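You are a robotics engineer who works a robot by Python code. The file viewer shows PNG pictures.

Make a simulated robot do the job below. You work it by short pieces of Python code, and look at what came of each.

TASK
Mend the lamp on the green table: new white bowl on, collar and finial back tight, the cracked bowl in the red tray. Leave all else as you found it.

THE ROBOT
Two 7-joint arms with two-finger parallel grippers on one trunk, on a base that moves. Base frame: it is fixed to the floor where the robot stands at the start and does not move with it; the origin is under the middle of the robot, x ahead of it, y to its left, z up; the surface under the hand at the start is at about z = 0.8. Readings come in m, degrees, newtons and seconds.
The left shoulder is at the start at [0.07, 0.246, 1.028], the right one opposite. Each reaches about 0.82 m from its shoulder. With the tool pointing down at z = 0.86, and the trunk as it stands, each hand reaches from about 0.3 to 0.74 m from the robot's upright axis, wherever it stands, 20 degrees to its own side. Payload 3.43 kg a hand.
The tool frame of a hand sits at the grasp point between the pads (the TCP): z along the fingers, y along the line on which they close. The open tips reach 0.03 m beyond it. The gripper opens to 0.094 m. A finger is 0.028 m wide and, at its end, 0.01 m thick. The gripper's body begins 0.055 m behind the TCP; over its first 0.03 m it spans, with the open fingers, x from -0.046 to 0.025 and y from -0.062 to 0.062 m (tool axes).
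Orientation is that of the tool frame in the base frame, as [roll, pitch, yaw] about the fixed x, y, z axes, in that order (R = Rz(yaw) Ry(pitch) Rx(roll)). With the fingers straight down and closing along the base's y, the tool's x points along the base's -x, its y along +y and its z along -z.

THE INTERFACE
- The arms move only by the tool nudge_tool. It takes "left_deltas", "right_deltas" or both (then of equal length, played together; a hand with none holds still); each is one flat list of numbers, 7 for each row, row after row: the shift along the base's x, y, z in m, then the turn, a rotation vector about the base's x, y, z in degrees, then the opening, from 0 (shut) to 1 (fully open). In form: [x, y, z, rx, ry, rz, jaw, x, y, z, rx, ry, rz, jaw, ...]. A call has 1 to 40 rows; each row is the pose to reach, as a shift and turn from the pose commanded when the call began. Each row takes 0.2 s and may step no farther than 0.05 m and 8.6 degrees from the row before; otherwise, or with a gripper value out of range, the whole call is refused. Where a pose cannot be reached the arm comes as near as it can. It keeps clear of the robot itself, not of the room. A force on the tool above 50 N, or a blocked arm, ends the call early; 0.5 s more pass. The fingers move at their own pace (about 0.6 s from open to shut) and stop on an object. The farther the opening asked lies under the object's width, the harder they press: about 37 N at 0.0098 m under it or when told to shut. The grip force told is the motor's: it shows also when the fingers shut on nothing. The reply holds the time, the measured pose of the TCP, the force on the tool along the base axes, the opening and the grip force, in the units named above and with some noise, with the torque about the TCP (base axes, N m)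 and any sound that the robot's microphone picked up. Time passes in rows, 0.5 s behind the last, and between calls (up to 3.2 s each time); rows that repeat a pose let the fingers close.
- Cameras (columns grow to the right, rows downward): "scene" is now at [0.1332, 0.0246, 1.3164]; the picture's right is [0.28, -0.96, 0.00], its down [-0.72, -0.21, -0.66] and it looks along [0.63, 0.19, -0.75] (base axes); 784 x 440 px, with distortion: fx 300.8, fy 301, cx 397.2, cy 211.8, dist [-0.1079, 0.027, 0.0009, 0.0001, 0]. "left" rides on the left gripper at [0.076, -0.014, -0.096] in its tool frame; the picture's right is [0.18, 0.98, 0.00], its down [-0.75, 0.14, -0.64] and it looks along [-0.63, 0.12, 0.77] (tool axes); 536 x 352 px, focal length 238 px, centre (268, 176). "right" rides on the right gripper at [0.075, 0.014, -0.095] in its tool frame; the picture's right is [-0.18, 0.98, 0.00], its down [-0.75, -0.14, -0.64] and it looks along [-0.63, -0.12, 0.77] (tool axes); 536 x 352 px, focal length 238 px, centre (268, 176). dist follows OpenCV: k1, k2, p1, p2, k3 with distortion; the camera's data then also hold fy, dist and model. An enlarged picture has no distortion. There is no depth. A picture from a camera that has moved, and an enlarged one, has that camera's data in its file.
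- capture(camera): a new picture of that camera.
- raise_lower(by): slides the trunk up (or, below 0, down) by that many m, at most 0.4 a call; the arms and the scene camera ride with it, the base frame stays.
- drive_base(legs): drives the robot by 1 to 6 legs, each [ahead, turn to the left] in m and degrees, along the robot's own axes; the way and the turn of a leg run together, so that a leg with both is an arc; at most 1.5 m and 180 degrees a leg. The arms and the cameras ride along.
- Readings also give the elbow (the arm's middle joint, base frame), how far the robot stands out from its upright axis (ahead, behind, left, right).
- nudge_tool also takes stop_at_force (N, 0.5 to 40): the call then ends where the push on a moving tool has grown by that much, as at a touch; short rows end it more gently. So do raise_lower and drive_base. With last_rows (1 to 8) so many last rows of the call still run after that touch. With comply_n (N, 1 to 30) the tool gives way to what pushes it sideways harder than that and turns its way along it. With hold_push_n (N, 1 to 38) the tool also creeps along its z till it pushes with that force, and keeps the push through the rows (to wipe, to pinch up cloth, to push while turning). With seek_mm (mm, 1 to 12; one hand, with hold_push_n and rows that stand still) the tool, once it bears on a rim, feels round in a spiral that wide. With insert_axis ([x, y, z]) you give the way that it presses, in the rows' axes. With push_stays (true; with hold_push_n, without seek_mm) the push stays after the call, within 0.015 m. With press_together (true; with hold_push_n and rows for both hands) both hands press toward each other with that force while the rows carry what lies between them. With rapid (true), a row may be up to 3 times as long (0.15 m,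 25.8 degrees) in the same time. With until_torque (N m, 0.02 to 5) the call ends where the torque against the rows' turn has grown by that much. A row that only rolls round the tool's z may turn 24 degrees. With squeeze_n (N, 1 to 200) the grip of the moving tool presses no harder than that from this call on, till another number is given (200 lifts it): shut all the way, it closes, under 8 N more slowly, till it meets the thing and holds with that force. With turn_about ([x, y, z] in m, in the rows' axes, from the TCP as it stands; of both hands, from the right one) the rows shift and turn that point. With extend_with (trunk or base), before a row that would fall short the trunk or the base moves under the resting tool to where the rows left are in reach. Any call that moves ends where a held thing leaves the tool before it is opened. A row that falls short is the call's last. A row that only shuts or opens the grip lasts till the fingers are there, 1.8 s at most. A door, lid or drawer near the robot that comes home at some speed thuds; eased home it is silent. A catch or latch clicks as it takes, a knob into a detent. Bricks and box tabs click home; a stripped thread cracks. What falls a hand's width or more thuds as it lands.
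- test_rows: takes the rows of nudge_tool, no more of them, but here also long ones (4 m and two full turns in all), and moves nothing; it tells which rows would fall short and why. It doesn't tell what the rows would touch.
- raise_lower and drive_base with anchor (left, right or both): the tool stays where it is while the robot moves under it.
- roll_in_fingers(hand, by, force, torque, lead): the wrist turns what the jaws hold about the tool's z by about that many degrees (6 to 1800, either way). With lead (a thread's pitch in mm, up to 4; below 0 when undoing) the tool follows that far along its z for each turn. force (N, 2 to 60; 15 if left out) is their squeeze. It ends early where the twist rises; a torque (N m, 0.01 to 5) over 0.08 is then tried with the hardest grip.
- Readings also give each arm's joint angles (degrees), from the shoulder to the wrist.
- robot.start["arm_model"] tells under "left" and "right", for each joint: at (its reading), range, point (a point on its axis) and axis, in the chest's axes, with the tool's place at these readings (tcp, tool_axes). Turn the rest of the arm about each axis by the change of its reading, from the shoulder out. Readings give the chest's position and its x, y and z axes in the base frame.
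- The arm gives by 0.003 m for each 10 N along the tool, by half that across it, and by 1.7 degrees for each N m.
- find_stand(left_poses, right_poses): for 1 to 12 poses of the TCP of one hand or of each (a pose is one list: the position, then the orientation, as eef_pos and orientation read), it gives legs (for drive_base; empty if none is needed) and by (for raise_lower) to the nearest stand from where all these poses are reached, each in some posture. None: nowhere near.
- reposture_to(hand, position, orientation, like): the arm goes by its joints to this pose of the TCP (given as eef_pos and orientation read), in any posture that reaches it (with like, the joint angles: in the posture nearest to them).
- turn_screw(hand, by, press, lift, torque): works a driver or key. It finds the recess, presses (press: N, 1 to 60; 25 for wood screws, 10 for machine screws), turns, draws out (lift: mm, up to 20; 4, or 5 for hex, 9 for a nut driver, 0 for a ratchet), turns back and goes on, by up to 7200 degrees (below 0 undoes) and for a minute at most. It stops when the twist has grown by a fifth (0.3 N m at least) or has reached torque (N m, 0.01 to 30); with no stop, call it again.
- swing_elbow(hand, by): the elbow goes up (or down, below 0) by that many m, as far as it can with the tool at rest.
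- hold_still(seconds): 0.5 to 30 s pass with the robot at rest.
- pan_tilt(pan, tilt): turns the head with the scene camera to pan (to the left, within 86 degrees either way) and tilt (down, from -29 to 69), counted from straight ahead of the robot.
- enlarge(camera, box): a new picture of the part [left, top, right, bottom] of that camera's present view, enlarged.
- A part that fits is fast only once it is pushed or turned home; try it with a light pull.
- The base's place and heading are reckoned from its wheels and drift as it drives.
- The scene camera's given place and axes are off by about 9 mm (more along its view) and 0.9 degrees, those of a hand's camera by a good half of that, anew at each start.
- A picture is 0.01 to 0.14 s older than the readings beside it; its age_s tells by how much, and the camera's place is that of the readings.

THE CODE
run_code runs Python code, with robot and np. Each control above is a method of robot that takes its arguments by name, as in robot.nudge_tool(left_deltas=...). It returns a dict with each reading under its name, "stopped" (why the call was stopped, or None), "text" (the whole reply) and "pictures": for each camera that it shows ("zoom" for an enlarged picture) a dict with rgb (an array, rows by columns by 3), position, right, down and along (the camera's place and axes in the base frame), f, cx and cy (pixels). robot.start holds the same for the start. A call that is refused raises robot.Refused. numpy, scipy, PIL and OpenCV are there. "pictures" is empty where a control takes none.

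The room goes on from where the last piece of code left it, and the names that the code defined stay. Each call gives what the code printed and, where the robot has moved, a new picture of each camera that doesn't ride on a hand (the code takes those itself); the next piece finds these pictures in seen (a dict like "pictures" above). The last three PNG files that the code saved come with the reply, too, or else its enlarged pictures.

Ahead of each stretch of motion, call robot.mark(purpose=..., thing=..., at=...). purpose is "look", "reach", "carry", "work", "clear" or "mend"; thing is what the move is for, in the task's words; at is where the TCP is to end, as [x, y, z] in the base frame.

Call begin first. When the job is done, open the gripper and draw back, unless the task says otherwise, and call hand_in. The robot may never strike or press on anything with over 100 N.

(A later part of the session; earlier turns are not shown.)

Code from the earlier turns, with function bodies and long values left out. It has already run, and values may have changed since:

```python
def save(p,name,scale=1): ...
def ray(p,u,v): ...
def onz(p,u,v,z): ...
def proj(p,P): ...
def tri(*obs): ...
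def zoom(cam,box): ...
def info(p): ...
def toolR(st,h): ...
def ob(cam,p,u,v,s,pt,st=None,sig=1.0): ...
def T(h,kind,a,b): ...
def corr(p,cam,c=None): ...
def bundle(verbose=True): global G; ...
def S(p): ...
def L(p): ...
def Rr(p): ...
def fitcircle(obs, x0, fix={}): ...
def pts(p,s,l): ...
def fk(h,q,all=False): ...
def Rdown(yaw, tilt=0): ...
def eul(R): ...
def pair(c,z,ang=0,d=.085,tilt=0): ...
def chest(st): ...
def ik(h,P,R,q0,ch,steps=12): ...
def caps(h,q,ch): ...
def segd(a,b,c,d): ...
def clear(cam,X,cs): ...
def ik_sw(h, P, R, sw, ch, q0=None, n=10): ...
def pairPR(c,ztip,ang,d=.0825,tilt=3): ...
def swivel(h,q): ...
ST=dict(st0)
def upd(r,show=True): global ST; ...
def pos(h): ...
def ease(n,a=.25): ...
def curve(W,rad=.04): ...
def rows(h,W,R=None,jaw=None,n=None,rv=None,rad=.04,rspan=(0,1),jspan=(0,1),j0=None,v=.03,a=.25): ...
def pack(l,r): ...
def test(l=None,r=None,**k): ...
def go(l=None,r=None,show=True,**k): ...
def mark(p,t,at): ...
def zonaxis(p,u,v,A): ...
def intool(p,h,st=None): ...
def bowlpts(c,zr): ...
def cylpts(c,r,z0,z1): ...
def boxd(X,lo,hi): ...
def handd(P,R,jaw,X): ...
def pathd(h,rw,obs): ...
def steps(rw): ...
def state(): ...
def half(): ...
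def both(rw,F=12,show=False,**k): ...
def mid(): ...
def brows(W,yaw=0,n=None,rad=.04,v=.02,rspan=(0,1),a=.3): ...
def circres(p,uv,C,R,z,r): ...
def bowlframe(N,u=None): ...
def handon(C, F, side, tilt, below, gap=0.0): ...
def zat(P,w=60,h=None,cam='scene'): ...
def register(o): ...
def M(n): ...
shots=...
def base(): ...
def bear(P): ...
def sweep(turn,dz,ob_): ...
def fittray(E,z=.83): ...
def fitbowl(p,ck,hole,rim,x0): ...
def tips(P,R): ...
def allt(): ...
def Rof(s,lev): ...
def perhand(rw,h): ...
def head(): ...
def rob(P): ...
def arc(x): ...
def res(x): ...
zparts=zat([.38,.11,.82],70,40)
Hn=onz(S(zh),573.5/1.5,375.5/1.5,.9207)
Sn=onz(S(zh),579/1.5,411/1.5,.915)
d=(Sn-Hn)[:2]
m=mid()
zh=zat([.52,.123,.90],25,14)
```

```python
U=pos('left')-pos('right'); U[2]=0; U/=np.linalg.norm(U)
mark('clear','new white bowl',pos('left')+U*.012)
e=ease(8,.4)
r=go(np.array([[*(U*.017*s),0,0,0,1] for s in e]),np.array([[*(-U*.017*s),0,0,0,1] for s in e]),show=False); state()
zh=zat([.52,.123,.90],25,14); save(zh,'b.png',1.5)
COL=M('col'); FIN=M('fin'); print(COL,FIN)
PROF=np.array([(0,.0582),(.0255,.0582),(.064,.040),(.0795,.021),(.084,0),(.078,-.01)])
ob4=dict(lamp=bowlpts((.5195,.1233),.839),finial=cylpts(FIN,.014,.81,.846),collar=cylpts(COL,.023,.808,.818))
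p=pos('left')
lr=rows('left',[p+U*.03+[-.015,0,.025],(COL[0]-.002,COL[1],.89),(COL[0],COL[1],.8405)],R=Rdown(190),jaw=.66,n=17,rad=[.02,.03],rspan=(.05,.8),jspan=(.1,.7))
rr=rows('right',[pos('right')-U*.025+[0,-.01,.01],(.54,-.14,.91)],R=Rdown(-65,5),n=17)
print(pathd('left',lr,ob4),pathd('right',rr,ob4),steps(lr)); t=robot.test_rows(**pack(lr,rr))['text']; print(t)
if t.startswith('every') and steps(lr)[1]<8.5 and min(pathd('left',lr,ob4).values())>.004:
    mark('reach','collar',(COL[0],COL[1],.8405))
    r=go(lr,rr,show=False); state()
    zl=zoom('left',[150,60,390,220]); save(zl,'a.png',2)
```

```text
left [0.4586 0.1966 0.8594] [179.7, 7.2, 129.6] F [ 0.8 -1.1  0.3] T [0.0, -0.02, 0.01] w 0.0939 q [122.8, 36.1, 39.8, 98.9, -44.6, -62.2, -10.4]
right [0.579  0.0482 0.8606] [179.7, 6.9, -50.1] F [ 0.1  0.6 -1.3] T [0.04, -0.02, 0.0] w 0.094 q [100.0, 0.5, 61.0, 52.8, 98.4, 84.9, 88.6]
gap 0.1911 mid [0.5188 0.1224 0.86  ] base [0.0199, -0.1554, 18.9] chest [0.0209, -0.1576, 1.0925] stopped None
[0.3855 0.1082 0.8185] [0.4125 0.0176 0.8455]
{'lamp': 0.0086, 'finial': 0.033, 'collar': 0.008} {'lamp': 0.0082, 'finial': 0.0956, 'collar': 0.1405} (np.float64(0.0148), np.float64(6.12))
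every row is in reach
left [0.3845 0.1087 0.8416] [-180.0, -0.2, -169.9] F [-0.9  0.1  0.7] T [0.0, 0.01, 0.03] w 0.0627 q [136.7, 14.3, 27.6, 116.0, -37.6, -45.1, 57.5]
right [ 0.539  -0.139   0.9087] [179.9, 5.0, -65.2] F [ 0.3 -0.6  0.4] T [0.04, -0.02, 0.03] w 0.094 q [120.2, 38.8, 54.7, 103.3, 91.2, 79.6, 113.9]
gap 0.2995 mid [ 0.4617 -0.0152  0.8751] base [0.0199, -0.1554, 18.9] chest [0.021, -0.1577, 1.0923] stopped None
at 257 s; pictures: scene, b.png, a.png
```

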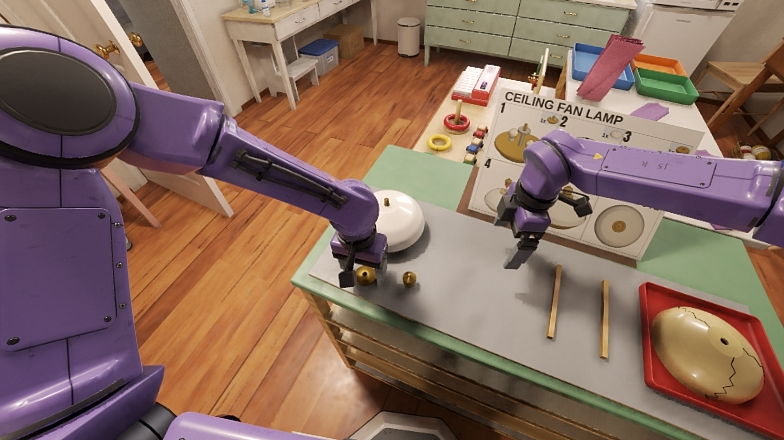

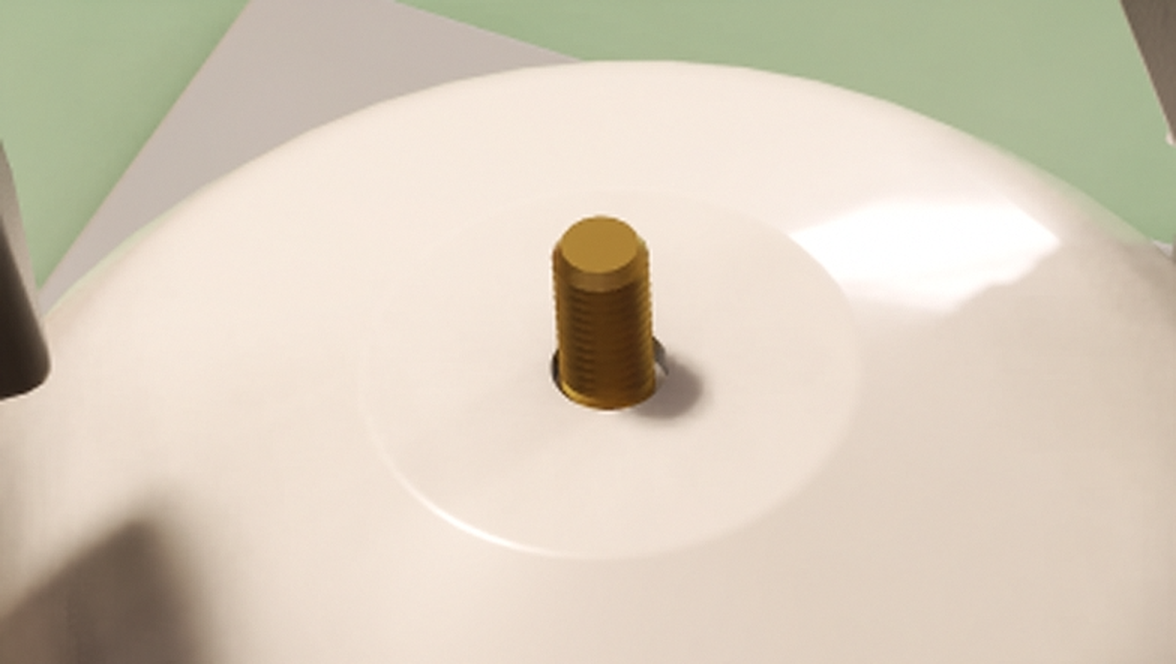

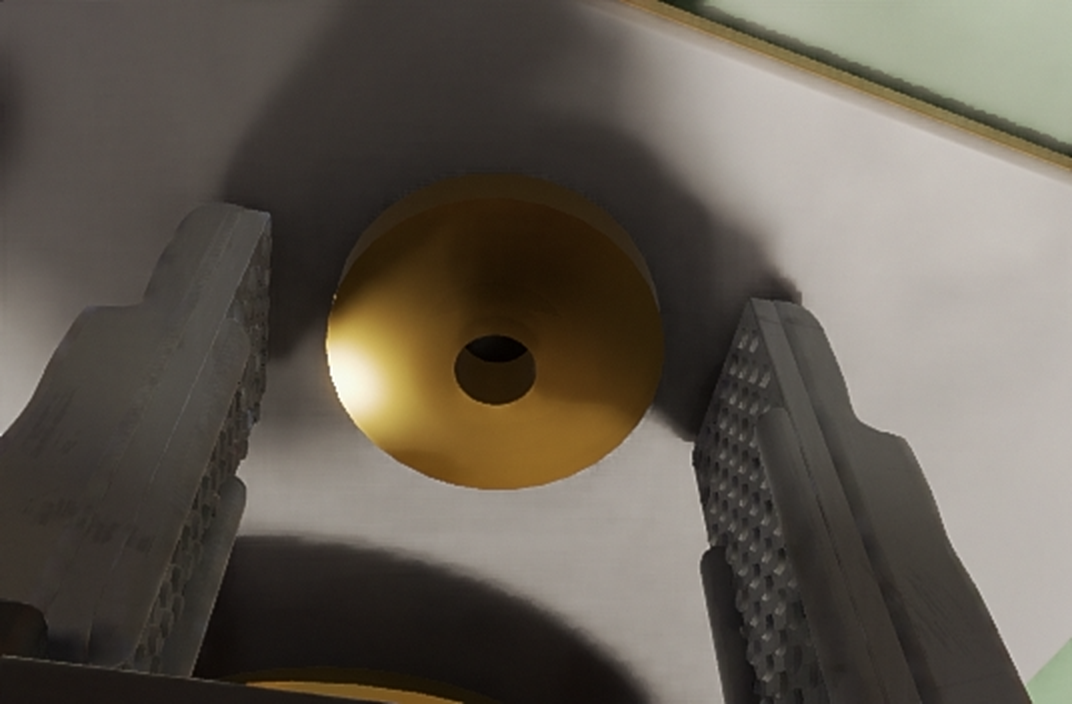

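```python
STEM=onz(S(zh),600/1.5,245/1.5,.915); print(STEM)
mark('carry','collar',(STEM[0],STEM[1],.929))
r=go(np.array([[0,0,-.0018,0,0,0,.56],[0,0,-.0018,0,0,0,0]]),show=False); print(r['left_gripper_width'],r['left_eef_pos'],r['left_contact_force'])
if .04<r['left_gripper_width']<.048:
    p=pos('left')
    lr=rows('left',[(p[0],p[1],.965),(STEM[0]-.0005,STEM[1],.968),(STEM[0]-.0005,STEM[1],.952)],R=Rdown(203),n=16,rad=[.06,.014],a=.35)
    print(pathd('left',lr,{'l':ob4['lamp']}))
    r=go(lr,show=False); state()
zl=zoom('left',[150,60,390,220]); save(zl,'a.png',2)
zh=zat([STEM[0],STEM[1],.915],30,17); save(zh,'b.png',1.5)
```

```text
[0.5193 0.123  0.915 ]
0.0436 [0.3845, 0.1086, 0.8411] [-0.4, 0.7, 2.9]
{'l': 0.0248}
left [0.5196 0.1222 0.9512] [179.9, 0.0, -157.0] F [0.8 0.  0.2] T [0.0, -0.02, 0.05] w 0.0436 q [132.2, 8.2, 34.0, 80.7, -12.5, -74.9, 60.7]
right [ 0.5394 -0.1395  0.9088] [179.9, 5.0, -65.2] F [-0.3 -0.3 -0.8] T [0.02, 0.01, 0.02] w 0.094 q [120.3, 38.9, 54.7, 103.2, 91.3, 79.7, 113.7]
gap 0.2659 mid [ 0.5295 -0.0087  0.93  ] base [0.0199, -0.1554, 18.9] chest [0.0223, -0.1572, 1.0895] stopped None
at 262 s; pictures: scene, a.png, b.png
```

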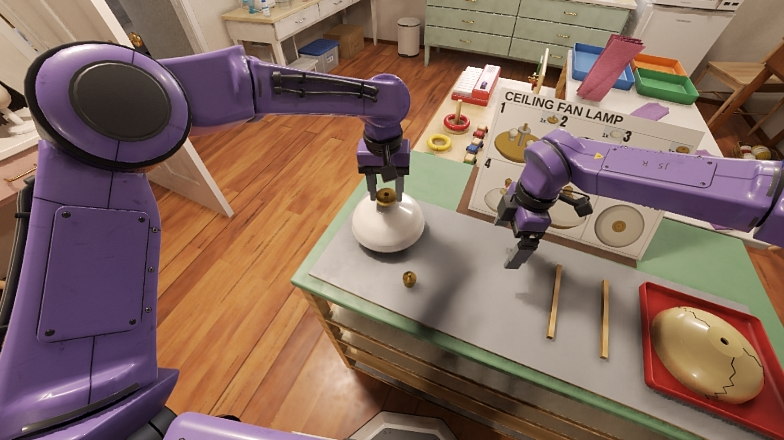

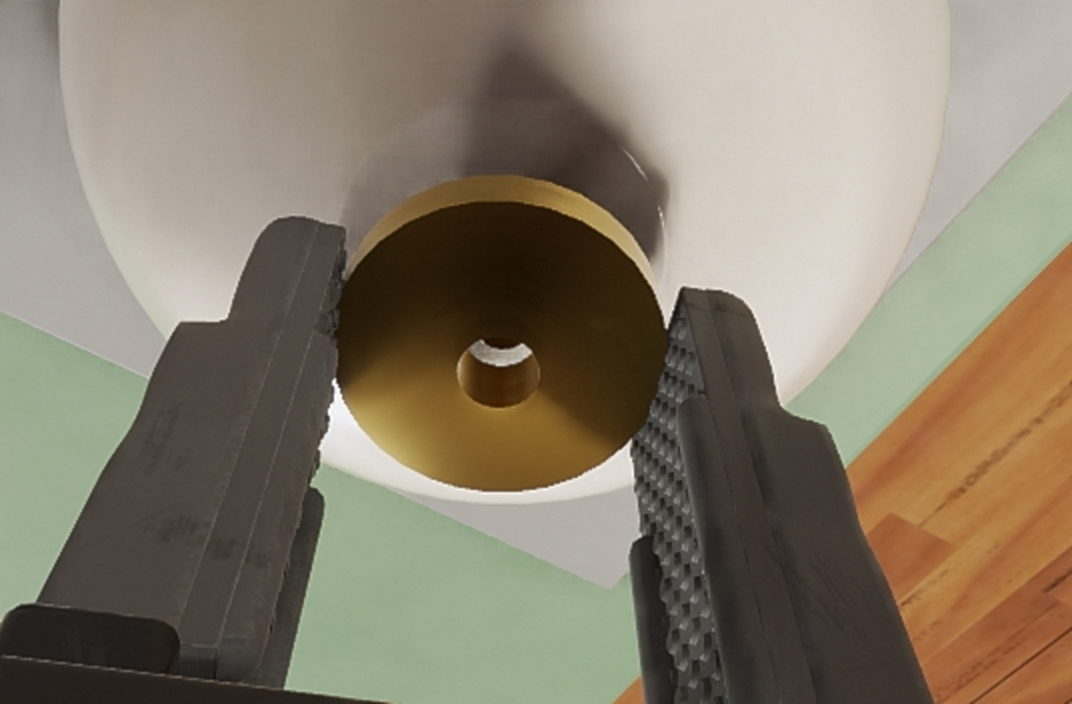

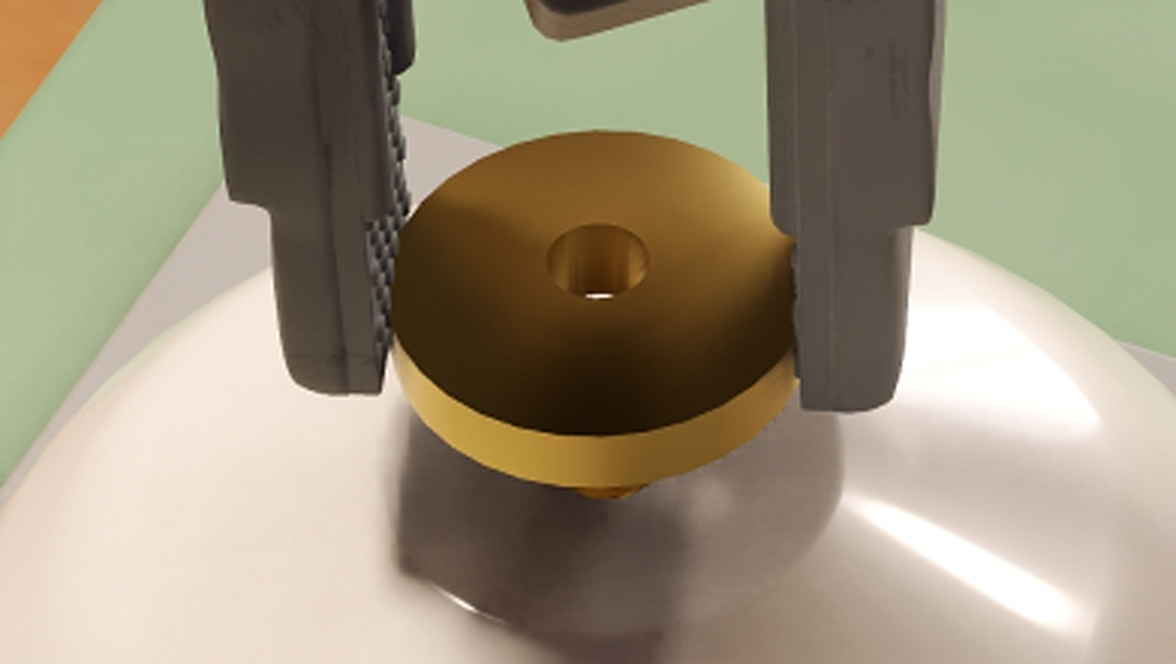

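```python
b=intool(L(zl),'left'); h=onz(b,498/2,372/2,.0215); e_=onz(b,499/2,349/2,pos('left')[2]-.915); off=(e_+[.0043,0,0]-h); off[2]=0
Hs=onz(S(zh),597/1.5,261/1.5,pos('left')[2]-.0215); print(h,e_,toolR(ST,'left')@off,'scene',STEM-Hs)
d=.5*(toolR(ST,'left')@off)[:2]+.5*(STEM-Hs)[:2]; print(d)
lr=np.array([[*(d*min(1,k/1.)),-.003*k,0,0,0,0] for k in range(1,10)])
r=go(lr,stop_at_force=4,show=False); state()
zl=zoom('left',[150,60,390,220]); save(zl,'a.png',2)
zh=zat([STEM[0],STEM[1],.905],30,17); save(zh,'b.png',1.5)
```

```text
[0.0005 0.0008 0.0215] [-0.0048  0.0015  0.0362] [0.0007 0.0011 0.    ] scene [ 0.0012  0.0013 -0.0147]
[0.0009 0.0012]
left [0.5195 0.1244 0.9293] [179.9, 0.0, -157.0] F [-1.3 -1.2  0.3] T [-0.03, 0.02, 0.0] w 0.0435 q [130.5, 7.6, 33.0, 81.0, -13.8, -72.0, 59.8]
right [ 0.5392 -0.1395  0.9087] [179.8, 5.0, -65.2] F [ 0.3 -0.1 -0.8] T [0.01, 0.03, -0.03] w 0.094 q [120.3, 38.9, 54.7, 103.2, 91.3, 79.8, 113.7]
gap 0.2654 mid [ 0.5293 -0.0076  0.919 ] base [0.0199, -0.1554, 18.9] chest [0.0222, -0.1571, 1.0894] stopped stopped in row 9 (left hand): the force on the tool changed by as much as was asked; the commanded pose now lies on the row's line, as far along as the tool got
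at 264 s; pictures: scene, a.png, b.png
```

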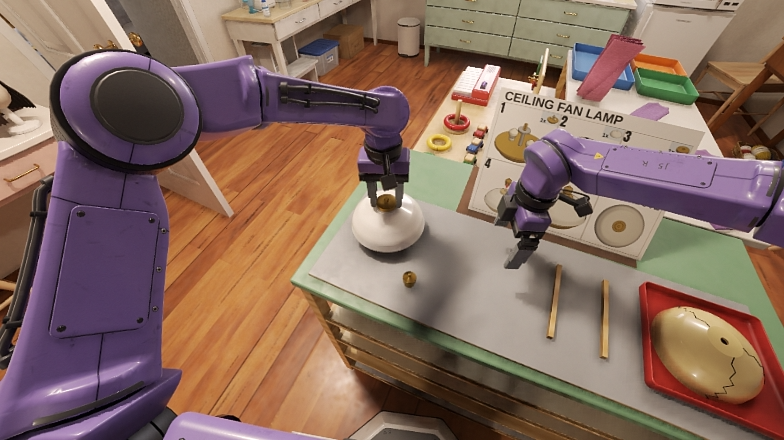

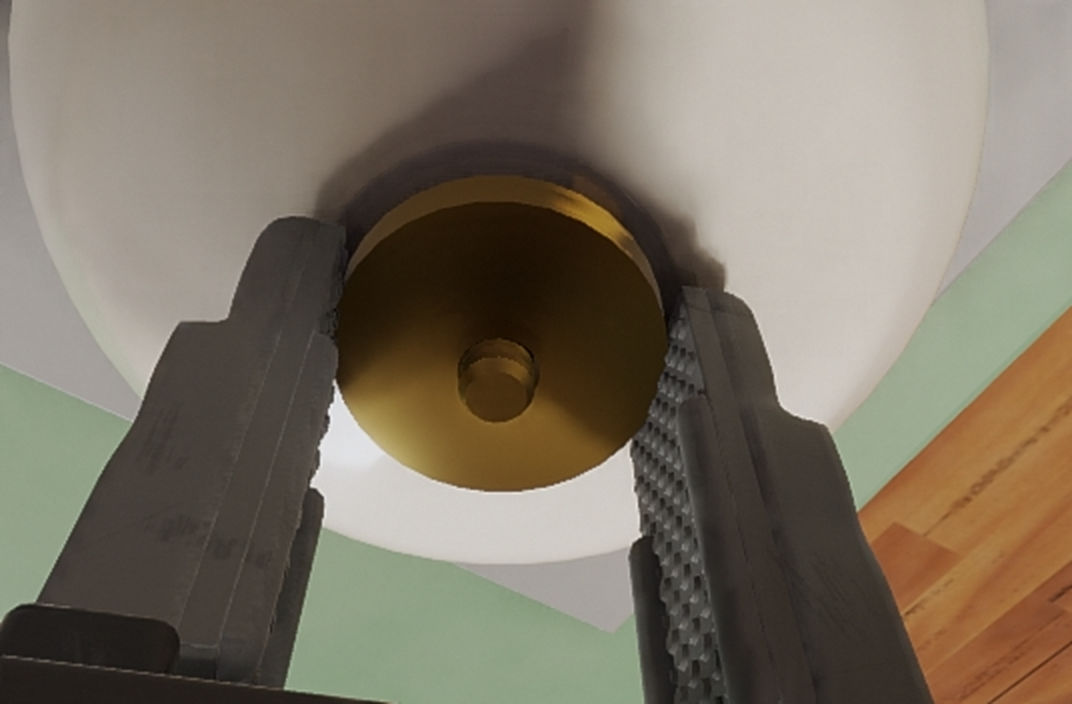

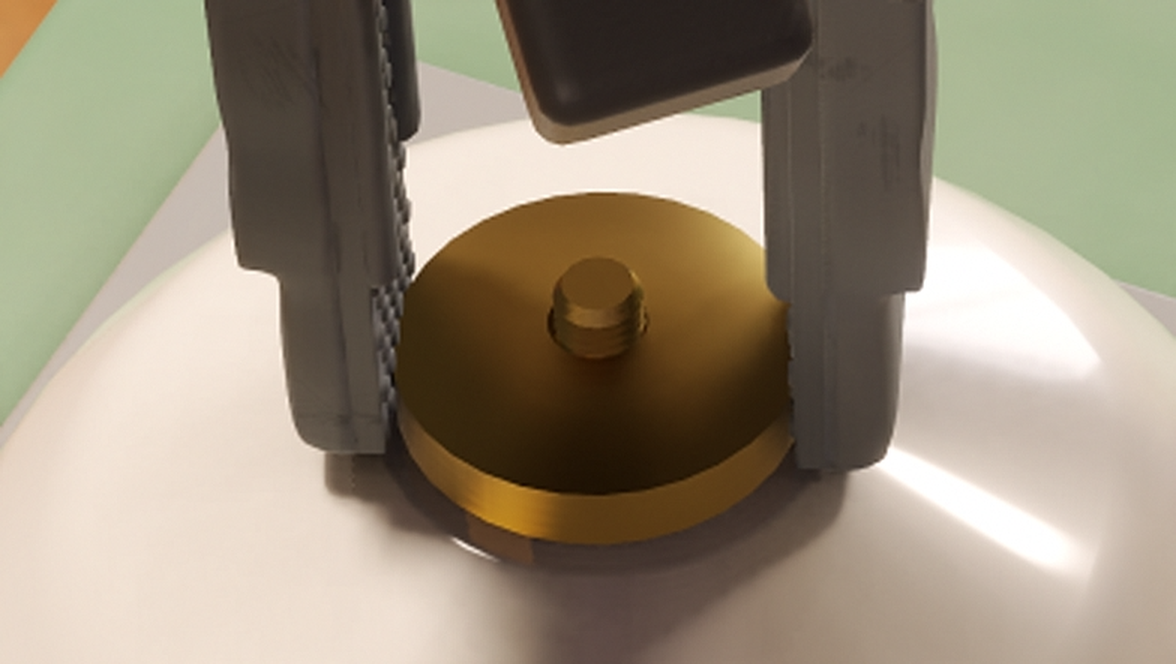

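```python
P_on=pos('left').copy(); p=pos('left')
lr=rows('left',[(p[0],p[1],.97),(FIN[0],FIN[1],.955),(FIN[0],FIN[1],.847)],R=Rdown(195),j0=.62,jaw=.52,n=16,rad=[.018,.055],jspan=(.2,.7),a=.3)
lr=np.vstack([[[0,0,0,0,0,0,.62]],lr])
print(pathd('left',lr[4:],dict(lamp=ob4['lamp'],fin=ob4['finial'],stem=cylpts(STEM,.005,.9,.915))))
t=robot.test_rows(**pack(lr,None))['text']; print(t)
if t.startswith('every'):
    mark('reach','finial',(FIN[0],FIN[1],.847))
    r=go(lr,show=False); state()
    zl=zoom('left',[150,60,390,220]); save(zl,'a.png',2)
    zh=zat([STEM[0],STEM[1],.905],30,17); save(zh,'b.png',1.5)
```

```text
{'lamp': 0.0317, 'fin': 0.0104, 'stem': 0.0282}
every row is in reach
left [0.4139 0.017  0.8483] [-179.7, -0.1, -164.7] F [-0.3  0.  -0.1] T [0.01, 0.0, 0.03] w 0.0484 q [135.7, -0.9, 34.8, 107.9, -25.4, -45.6, 65.7]
right [ 0.5394 -0.1395  0.9087] [179.8, 5.0, -65.2] F [0.5 0.4 0.6] T [-0.02, -0.03, 0.01] w 0.094 q [120.3, 38.9, 54.7, 103.2, 91.3, 79.7, 113.7]
gap 0.2095 mid [ 0.4767 -0.0613  0.8785] base [0.0199, -0.1554, 18.9] chest [0.0223, -0.1571, 1.0895] stopped None
at 268 s; pictures: scene, a.png, b.png
```

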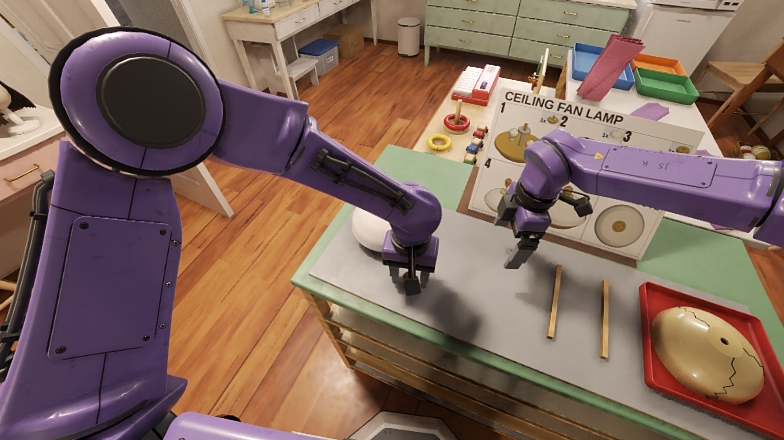

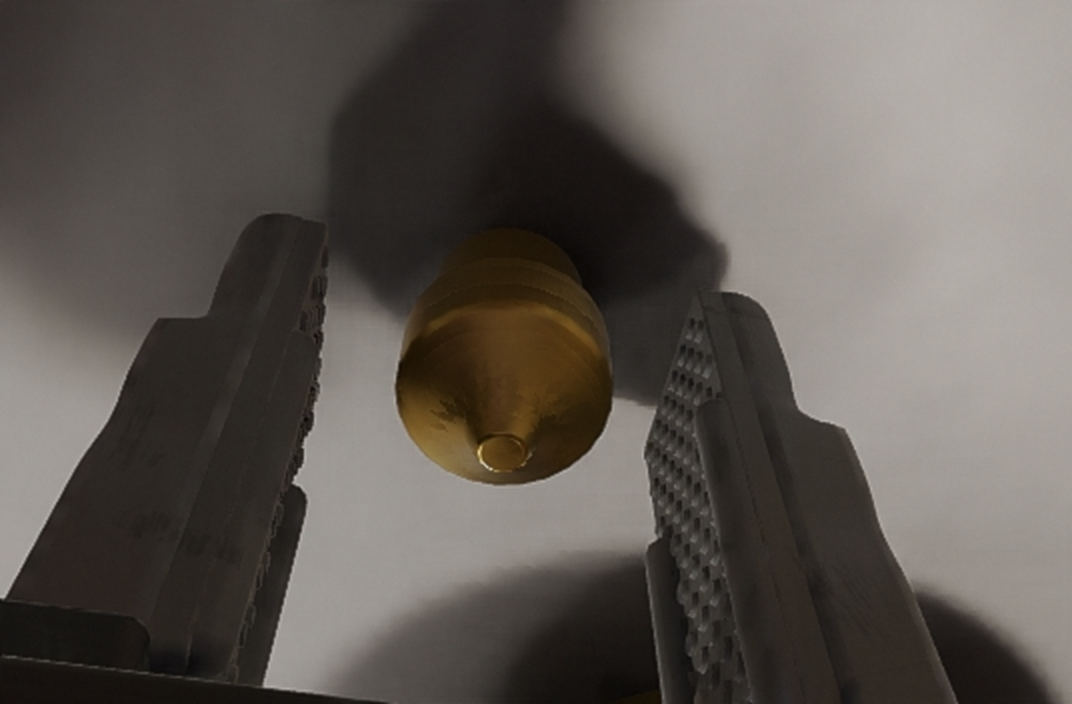

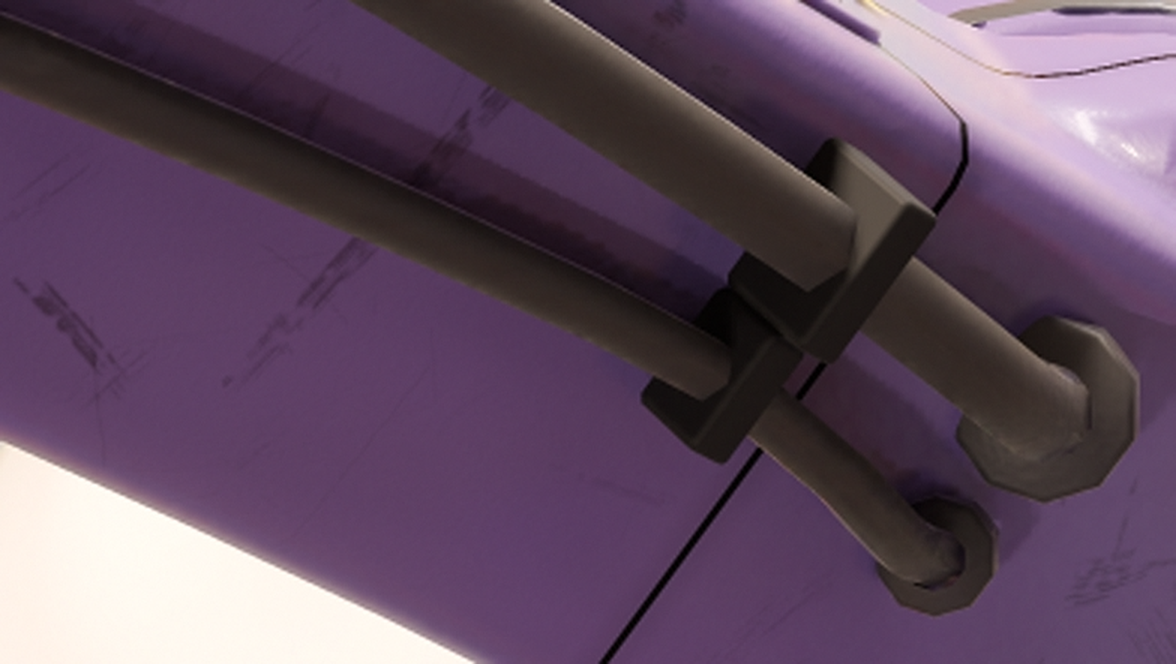

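```python
b=intool(L(zl),'left'); t_=onz(b,503/2,453/2,pos('left')[2]-.8455); print(t_,'first grip was',onz(b,494/2,462/2,.002))
d=toolR(ST,'left')@np.array([t_[0],t_[1]-.0004,0]); d[2]=-.001; print(d)
mark('carry','finial',(STEM[0],STEM[1],.954))
r=go(np.array([[*d,0,0,0,.42],[*d,0,0,0,.34],[*d,0,0,0,0]]),show=False); print(r['left_gripper_width'],r['left_eef_pos'],r['left_contact_force'])
zg=pos('left')[2]
if .024<r['left_gripper_width']<.03:
    p=pos('left')
    lr=rows('left',[(p[0],p[1],.972),(STEM[0],STEM[1]+.0005,.975),(STEM[0],STEM[1]+.0005,.960)],R=Rdown(212),n=17,rad=[.06,.014],a=.35)
    r=go(lr,show=False); state()
zl=zoom('left',[150,60,390,220]); save(zl,'a.png',2)
zh=zat([STEM[0],STEM[1],.925],32,19); save(zh,'b.png',1.5)
```

```text
[0.0038 0.0009 0.0028] first grip was [ 0.0029 -0.      0.002 ]
[-0.0038 -0.0005 -0.001 ]
0.0263 [0.4093, 0.0161, 0.8471] [0.2, 0.7, -0.6]
left [0.5199 0.1245 0.9593] [-179.9, 0.0, -148.4] F [-0.1  0.3 -0.2] T [0.01, 0.06, 0.01] w 0.0263 q [134.1, 6.8, 31.9, 80.4, -8.9, -75.1, 67.4]
right [ 0.5395 -0.1395  0.9087] [179.8, 5.0, -65.2] F [0.7 1.  0.5] T [0.01, 0.03, 0.0] w 0.094 q [120.3, 38.9, 54.7, 103.2, 91.3, 79.7, 113.7]
gap 0.2695 mid [ 0.5297 -0.0075  0.934 ] base [0.0199, -0.1554, 18.9] chest [0.0224, -0.1571, 1.0896] stopped None
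at 273 s; pictures: scene, a.png, b.png
```

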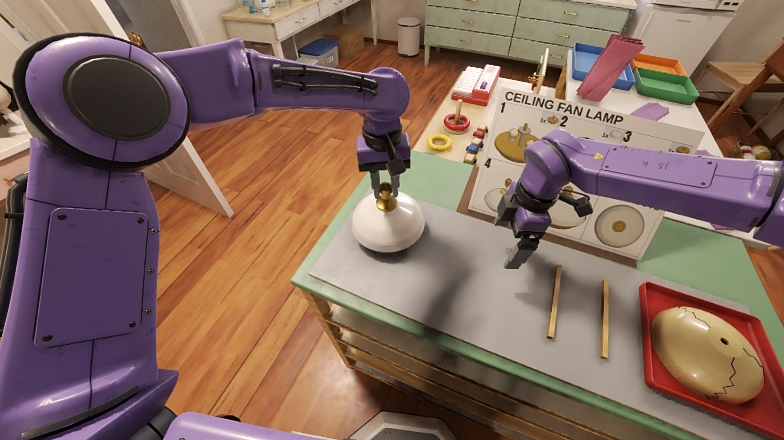

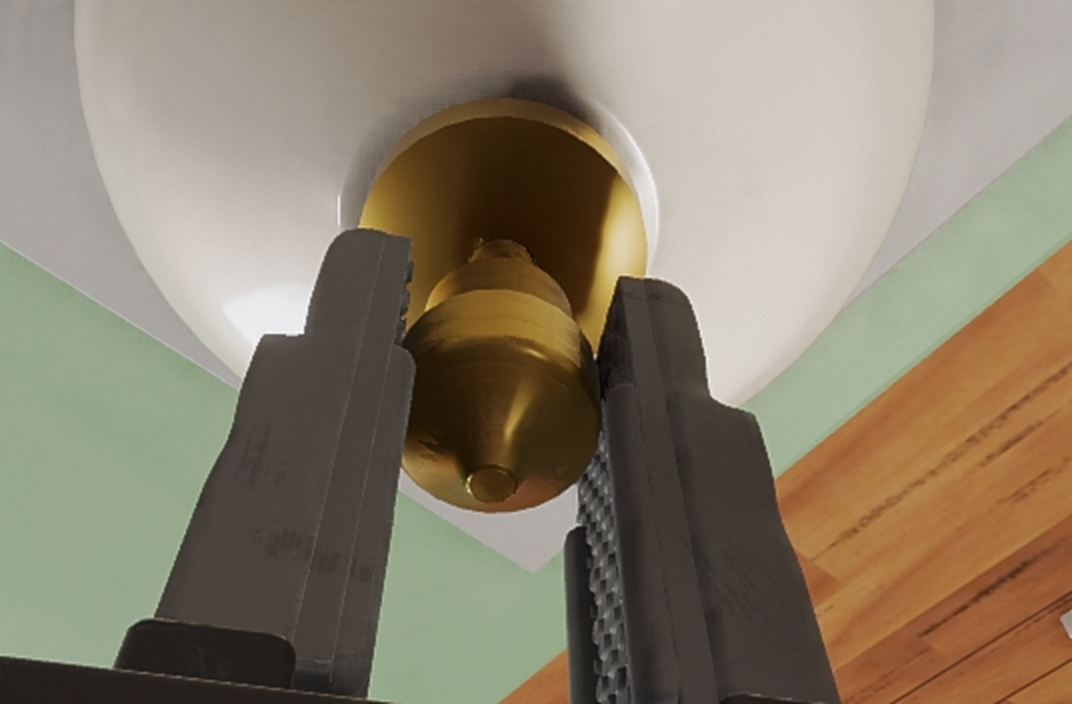

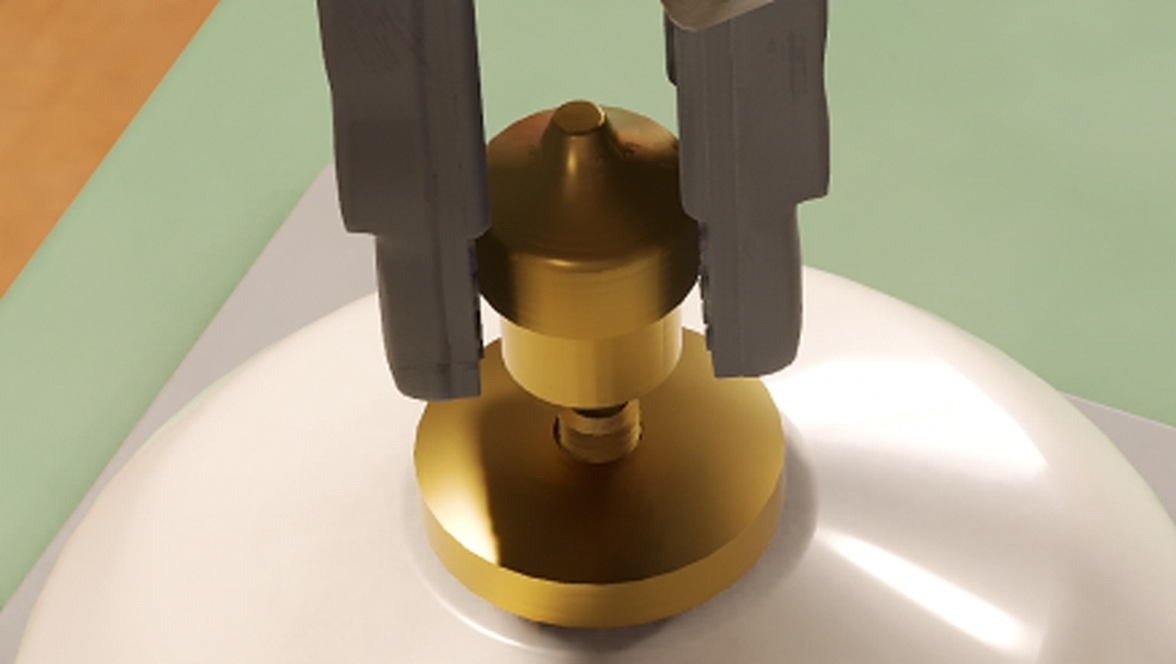

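```python
a=S(zh);b=L(zl)
ns=pts(a,1.5,[(501,345),(682,340),(592,408),(535,392),(650,390)]); nl=pts(b,2,[(498,258),(460,267),(535,269),(428,305),(570,308)])
cs=pts(a,1.5,[(414,455),(785,452),(600,583),(470,547),(730,545)]); cl=pts(b,2,[(505,116),(420,139),(600,155),(648,245),(362,225)])
zb=pos('left')[2]-(zg-.8075); print(zb)
for n,o1,o2 in (('s',ns,cs),('l',nl,cl)):
    f,e1=fitcircle(o1,[.52,.12,.92,.011],{2:zb,3:.011}); c,e2=fitcircle(o2,[.52,.12,.905,.023],{2:.905,3:.0229}); print(n,f,c,e1,e2,'move',(c-f)[:2])
f,e1=fitcircle(ns+nl,[.52,.12,.92,.011],{3:.011}); c,e2=fitcircle(cs+cl,[.52,.12,.905,.023],{3:.0229}); print(f,c,(c-f))
print('tip',onz(a,578/1.5,117/1.5,zb+.038),onz(b,491/2,483/2,zb+.038),'stem',onz(a,598/1.5,390/1.5,.915))
```

```text
0.9197000000000001
s [0.5235 0.1258 0.9197 0.011 ] [0.5204 0.1236 0.905  0.0229] 0.00023051386563941595 0.00034654090674557034 move [-0.0031 -0.0022]
l [0.5221 0.1255 0.9197 0.011 ] [0.5195 0.1238 0.905  0.0229] 0.00017368088875670436 0.000265222345803489 move [-0.0026 -0.0017]
[0.5212 0.1246 0.9224 0.011 ] [0.5194 0.1233 0.9061 0.0229] [-0.0018 -0.0013 -0.0163  0.0119]
tip [0.5232 0.1256 0.9577] [0.5221 0.1255 0.9577] stem [0.5204 0.1236 0.915 ]
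at 273 s; pictures: none, as the robot has not moved
```

```python
d=np.array([-.0026,-.0018])
r=go(np.array([[*(d*.6),-.001,0,0,0,0],[*d,-.002,0,0,0,0]]+[[*d,-.002-.0015*k,0,0,0,0] for k in range(1,8)]),stop_at_force=3,show=False); state()
zl=zoom('left',[150,60,390,220]); save(zl,'a.png',2)
zh=zat([STEM[0],STEM[1],.925],32,19); save(zh,'b.png',1.5); print('bottom',pos('left')[2]-(zg-.8075))
```

```text
left [0.5166 0.1231 0.954 ] [-179.9, -0.1, -148.3] F [-0.4 -1.1 -2.1] T [-0.01, -0.02, 0.01] w 0.0263 q [134.0, 6.7, 31.6, 81.3, -9.5, -73.7, 67.3]
right [ 0.5395 -0.1394  0.9086] [179.8, 5.0, -65.2] F [0.6 0.3 0. ] T [0.0, 0.01, -0.01] w 0.094 q [120.3, 38.9, 54.7, 103.2, 91.3, 79.7, 113.7]
gap 0.2674 mid [ 0.528  -0.0081  0.9313] base [0.0199, -0.1554, 18.9] chest [0.0225, -0.157, 1.0896] stopped stopped in row 7 (left hand): the force on the tool changed by as much as was asked; the commanded pose now lies on the row's line, as far along as the tool got
bottom 0.9144
at 275 s; pictures: scene, a.png, b.png
```

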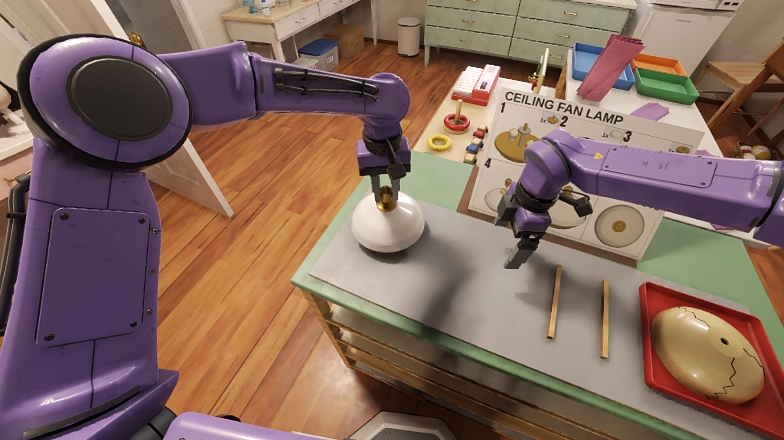

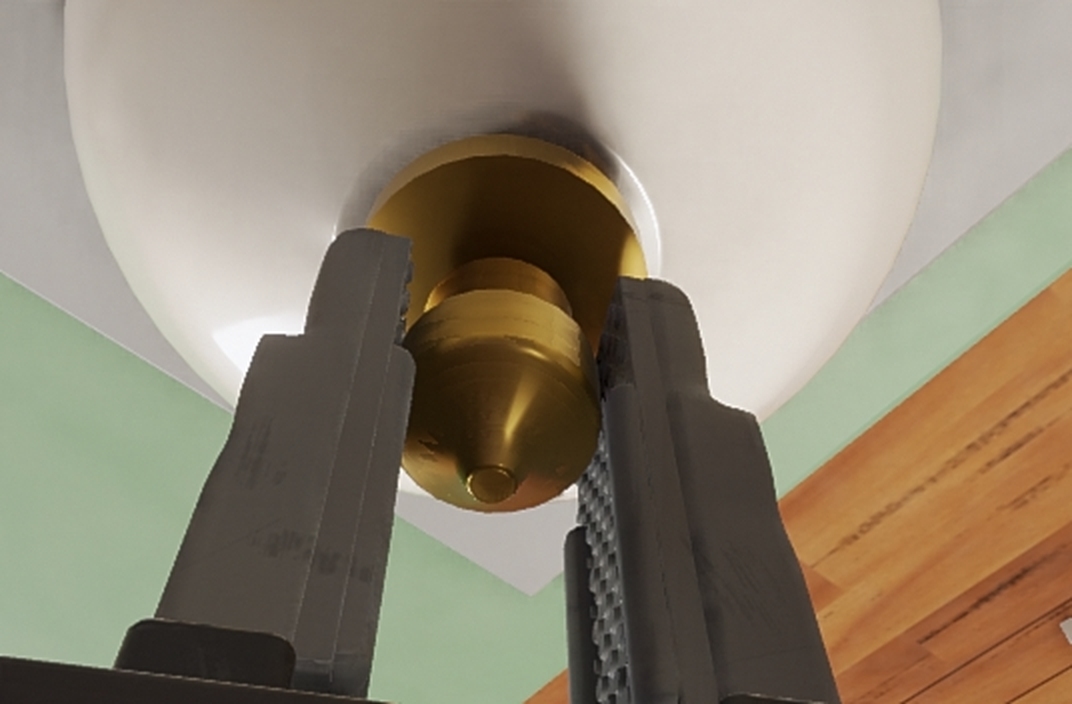

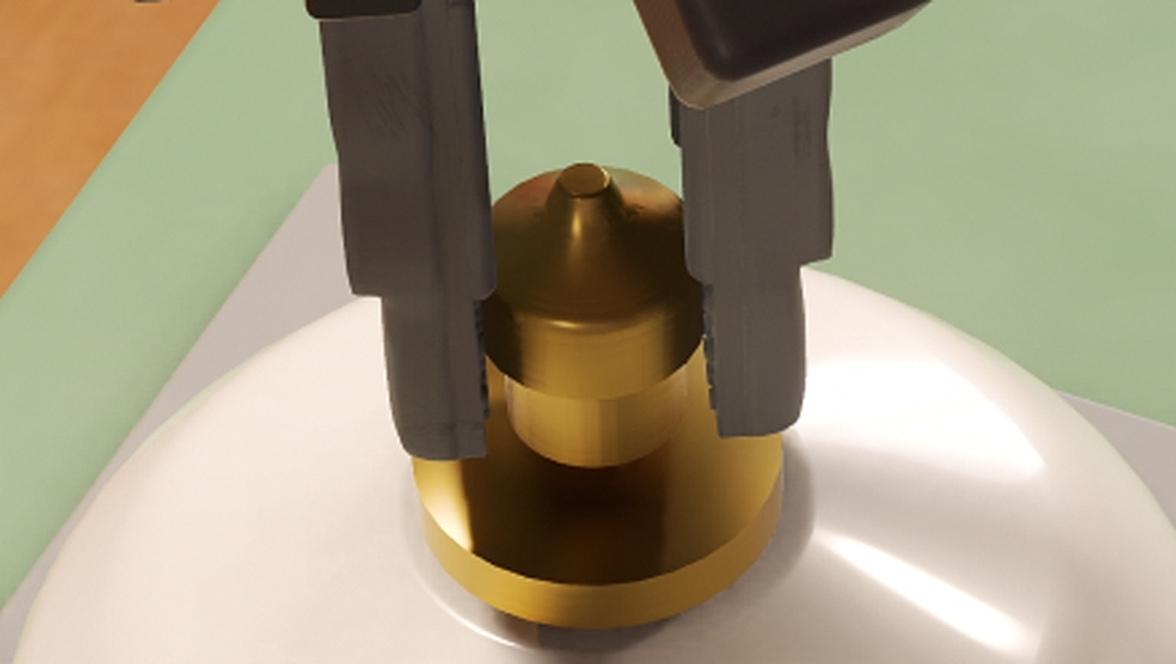

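```python
a=S(zh);b=L(zl)
ns=pts(a,1.5,[(507,403),(688,398),(598,467),(541,451),(656,449)])
cs=pts(a,1.5,[(413,455),(783,452),(598,583),(468,547),(728,545)]); cl=pts(b,2,[(502,154),(420,176),(600,196),(646,275)])
zb=pos('left')[2]-(zg-.8075)
for n,o1,o2 in (('s',ns,cs),('l',nl,cl)):
    f,e1=fitcircle(o1,[.52,.12,.92,.011],{2:zb,3:.011}); c,e2=fitcircle(o2,[.52,.12,.905,.023],{2:.905,3:.0229}); print(n,f,c,e1,e2,'move',(c-f)[:2])
ecc=toolR(ST,'left')@np.array([-.0028,0,0]); print(ecc,f[:2]-pos('left')[:2])
if np.linalg.norm((c-f)[:2])<.0012:
    lr=np.array([[0,0,-.001*min(1,s*15)-.0015*200*s/360,0,0,-200*s,0] for s in ease(27,.1)])
    print(steps(lr)); t=robot.test_rows(**pack(lr,None))['text']; print(t)
    if t.startswith('every'):
        mark('work','finial',(f[0],f[1],.9475))
        r=go(lr,turn_about=[float(x) for x in ecc],until_torque=.2,show=False); state()
        zl=zoom('left',[150,60,390,220]); save(zl,'a.png',2)
        zh=zat([STEM[0],STEM[1],.925],32,19); save(zh,'b.png',1.5); print('bottom',pos('left')[2]-(zg-.8075))
```

```text
s [0.5193 0.123  0.9144 0.011 ] [0.5202 0.1237 0.905  0.0229] 0.00021599435894623965 0.0003211111370131914 move [0.0009 0.0007]
l [0.5241 0.1271 0.9144 0.011 ] [0.52   0.124  0.905  0.0229] 0.00036770521061339594 0.0002967782533398258 move [-0.0042 -0.0031]
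[ 0.0024  0.0015 -0.    ] [0.0075 0.004 ]
at 275 s; pictures: none, as the robot has not moved
```

```python
nl=pts(b,2,[(498,258),(460,267),(535,269),(428,305),(570,308)])
f,e1=fitcircle(nl,[.52,.12,.92,.011],{2:zb,3:.011}); print(f,c,(c-f)[:2],f[:2]-pos('left')[:2])
d=.5*((c-f)[:2]+[.0009,.0007])
if np.linalg.norm(d)<.0015:
    lr=np.array([[*d,-.0008,0,0,-2,0]]+[[*d,-.001-.0015*200*s/360,0,0,-2-198*s,0] for s in ease(27,.1)])
    print(steps(lr)); t=robot.test_rows(**pack(lr,None))['text']; print(t)
    if t.startswith('every'):
        mark('work','finial',(f[0],f[1],.9475))
        r=go(lr,turn_about=[float(x) for x in ecc],until_torque=.2,show=False); state()
        zl=zoom('left',[150,60,390,220]); save(zl,'a.png',2)
        zh=zat([STEM[0],STEM[1],.925],32,19); save(zh,'b.png',1.5); print('bottom',pos('left')[2]-(zg-.8075))
```

```text
[0.5192 0.1236 0.9144 0.011 ] [0.52   0.124  0.905  0.0229] [0.0008 0.0004] [0.0026 0.0005]
(np.float64(0.0013), np.float64(8.05))
every row is in reach
left [0.5207 0.1229 0.9516] [-179.9, 0.2, 11.6] F [-5.1 -2.6  1.1] T [-0.07, 0.2, 0.03] w 0.0263 q [107.7, 25.4, 73.0, 79.7, -40.9, -101.6, -104.7]
right [ 0.5383 -0.1393  0.9113] [179.9, 5.0, -65.2] F [ 0.8 -0.3  0. ] T [0.0, 0.0, 0.0] w 0.094 q [120.3, 38.9, 54.7, 103.2, 91.3, 79.7, 113.7]
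gap 0.2659 mid [ 0.5295 -0.0082  0.9315] base [0.0199, -0.1554, 18.9] chest [0.0208, -0.1577, 1.0912] stopped None
bottom 0.912
at 281 s; pictures: scene, a.png, b.png
```

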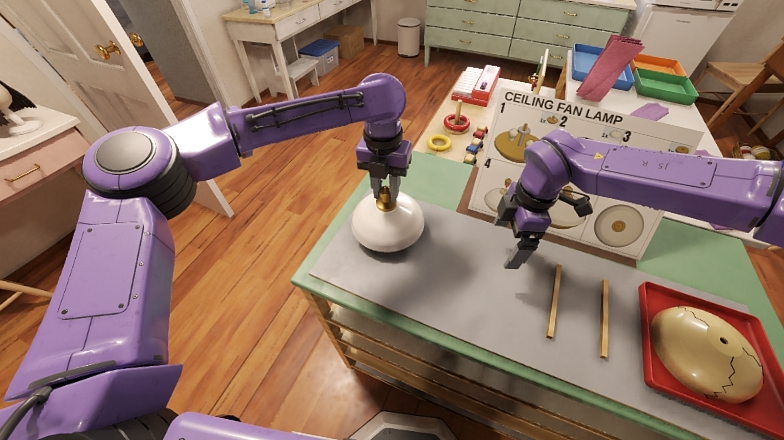

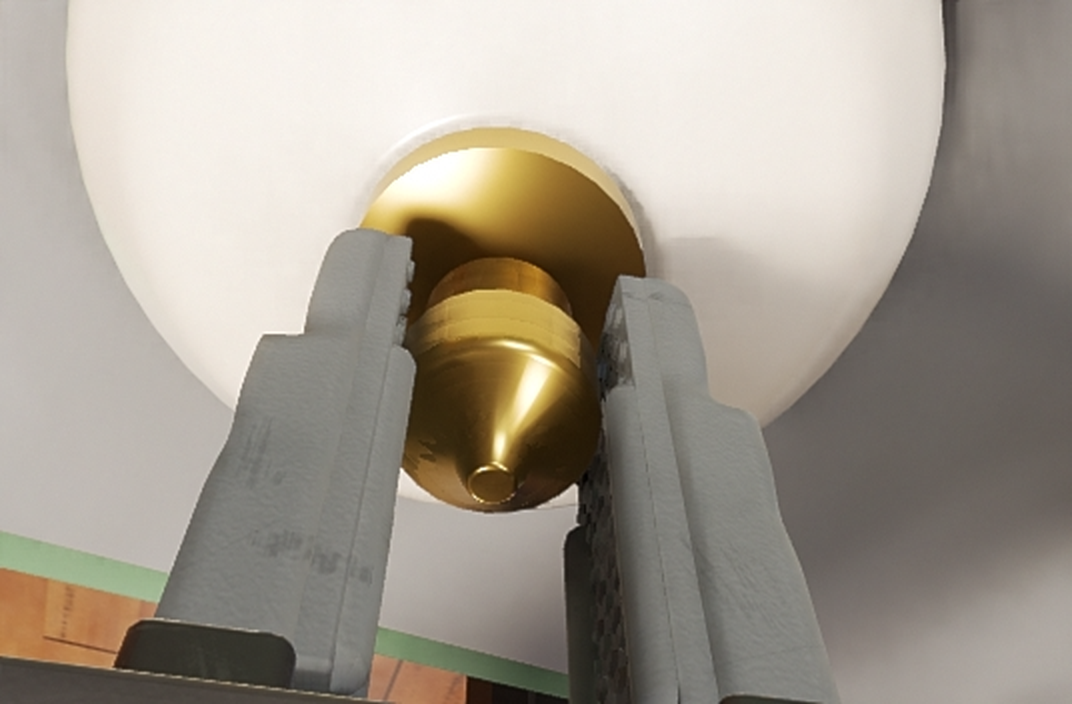

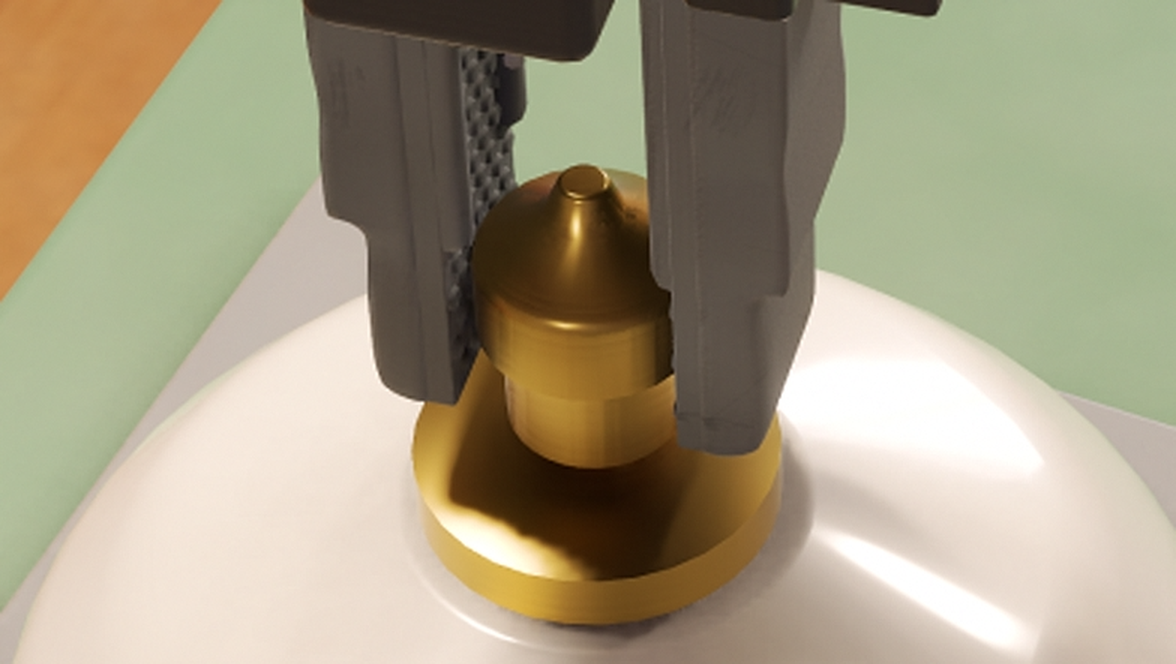

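```python
a=S(zh);b=L(zl)
ns=pts(a,1.5,[(506,404),(597,468),(540,452),(655,450)]); nl=pts(b,2,[(498,258),(460,267),(535,269),(428,305),(570,308)])
cs=pts(a,1.5,[(412,453),(781,450),(597,580),(467,544),(726,543)]); cl=pts(b,2,[(500,147),(420,169),(600,191),(644,268)])
c1,_=fitcircle(cs,[.52,.12,.905,.023],{2:.905,3:.0229}); c2,_=fitcircle(cl,[.52,.12,.905,.023],{2:.905,3:.0229}); print(c1,c2)
for zb in (.912,.913,.914,.915):
    f1,_=fitcircle(ns,[.52,.12,.92,.011],{2:zb,3:.011}); f2,_=fitcircle(nl,[.52,.12,.92,.011],{2:zb,3:.011}); print(zb,(f1-c1)[:2],(f2-c2)[:2],f2[:2]-pos('left')[:2])
print(ST['text'])
```

```text
[0.5202 0.1241 0.905  0.0229] [0.5189 0.121  0.905  0.0229]
0.912 [0.0005 0.0001] [-0.0009 -0.0009] [-0.0027 -0.0028]
0.913 [-0.0003 -0.0004] [-0.0004 -0.0007] [-0.0023 -0.0026]
0.914 [-0.0011 -0.0008] [ 0.     -0.0006] [-0.0018 -0.0024]
0.915 [-0.0019 -0.0013] [ 0.0005 -0.0004] [-0.0013 -0.0023]
time_s: 280.8
left_eef_pos: [0.5207, 0.1229, 0.9516]
left_orientation: [-179.9, 0.2, 11.6]
left_contact_force: [-5.1, -2.6, 1.1]
left_wrist_torque: [-0.07, 0.2, 0.03]
left_gripper_width: 0.0263
left_finger_force: 37.1
left_joint angles: [107.7, 25.4, 73.0, 79.7, -40.9, -101.6, -104.7]
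left_elbow: [0.222, 0.2788, 1.1685]
right_eef_pos: [0.5383, -0.1393, 0.9113]
right_orientation: [179.9, 5.0, -65.2]
right_contact_force: [0.8, -0.3, 0.0]
right_wrist_torque: [0.0, 0.0, 0.0]
right_gripper_width: 0.094
right_finger_force: 0.1
right_joint angles: [120.3, 38.9, 54.7, 103.2, 91.3, 79.7, 113.7]
right_elbow: [0.4258, -0.451, 1.1982]
left joints allow a turn about the tool's z of: [100.0, -330.0]
trunk travel left (down, up): [-0.671, 0.169]
robot x, y, heading: [0.0199, -0.1554, 18.9]
stands out: [0.669, 0.272, 0.421, 0.488]
chest position: [0.0208, -0.1577, 1.0912]
chest axes: [[0.9456, 0.3253, 0.0012], [-0.3253, 0.9456, 0.0003], [-0.001, -0.0006, 1.0]]
head pan, tilt: [8.0, 48.8]
at 281 s; pictures: none, as the robot has not moved
```

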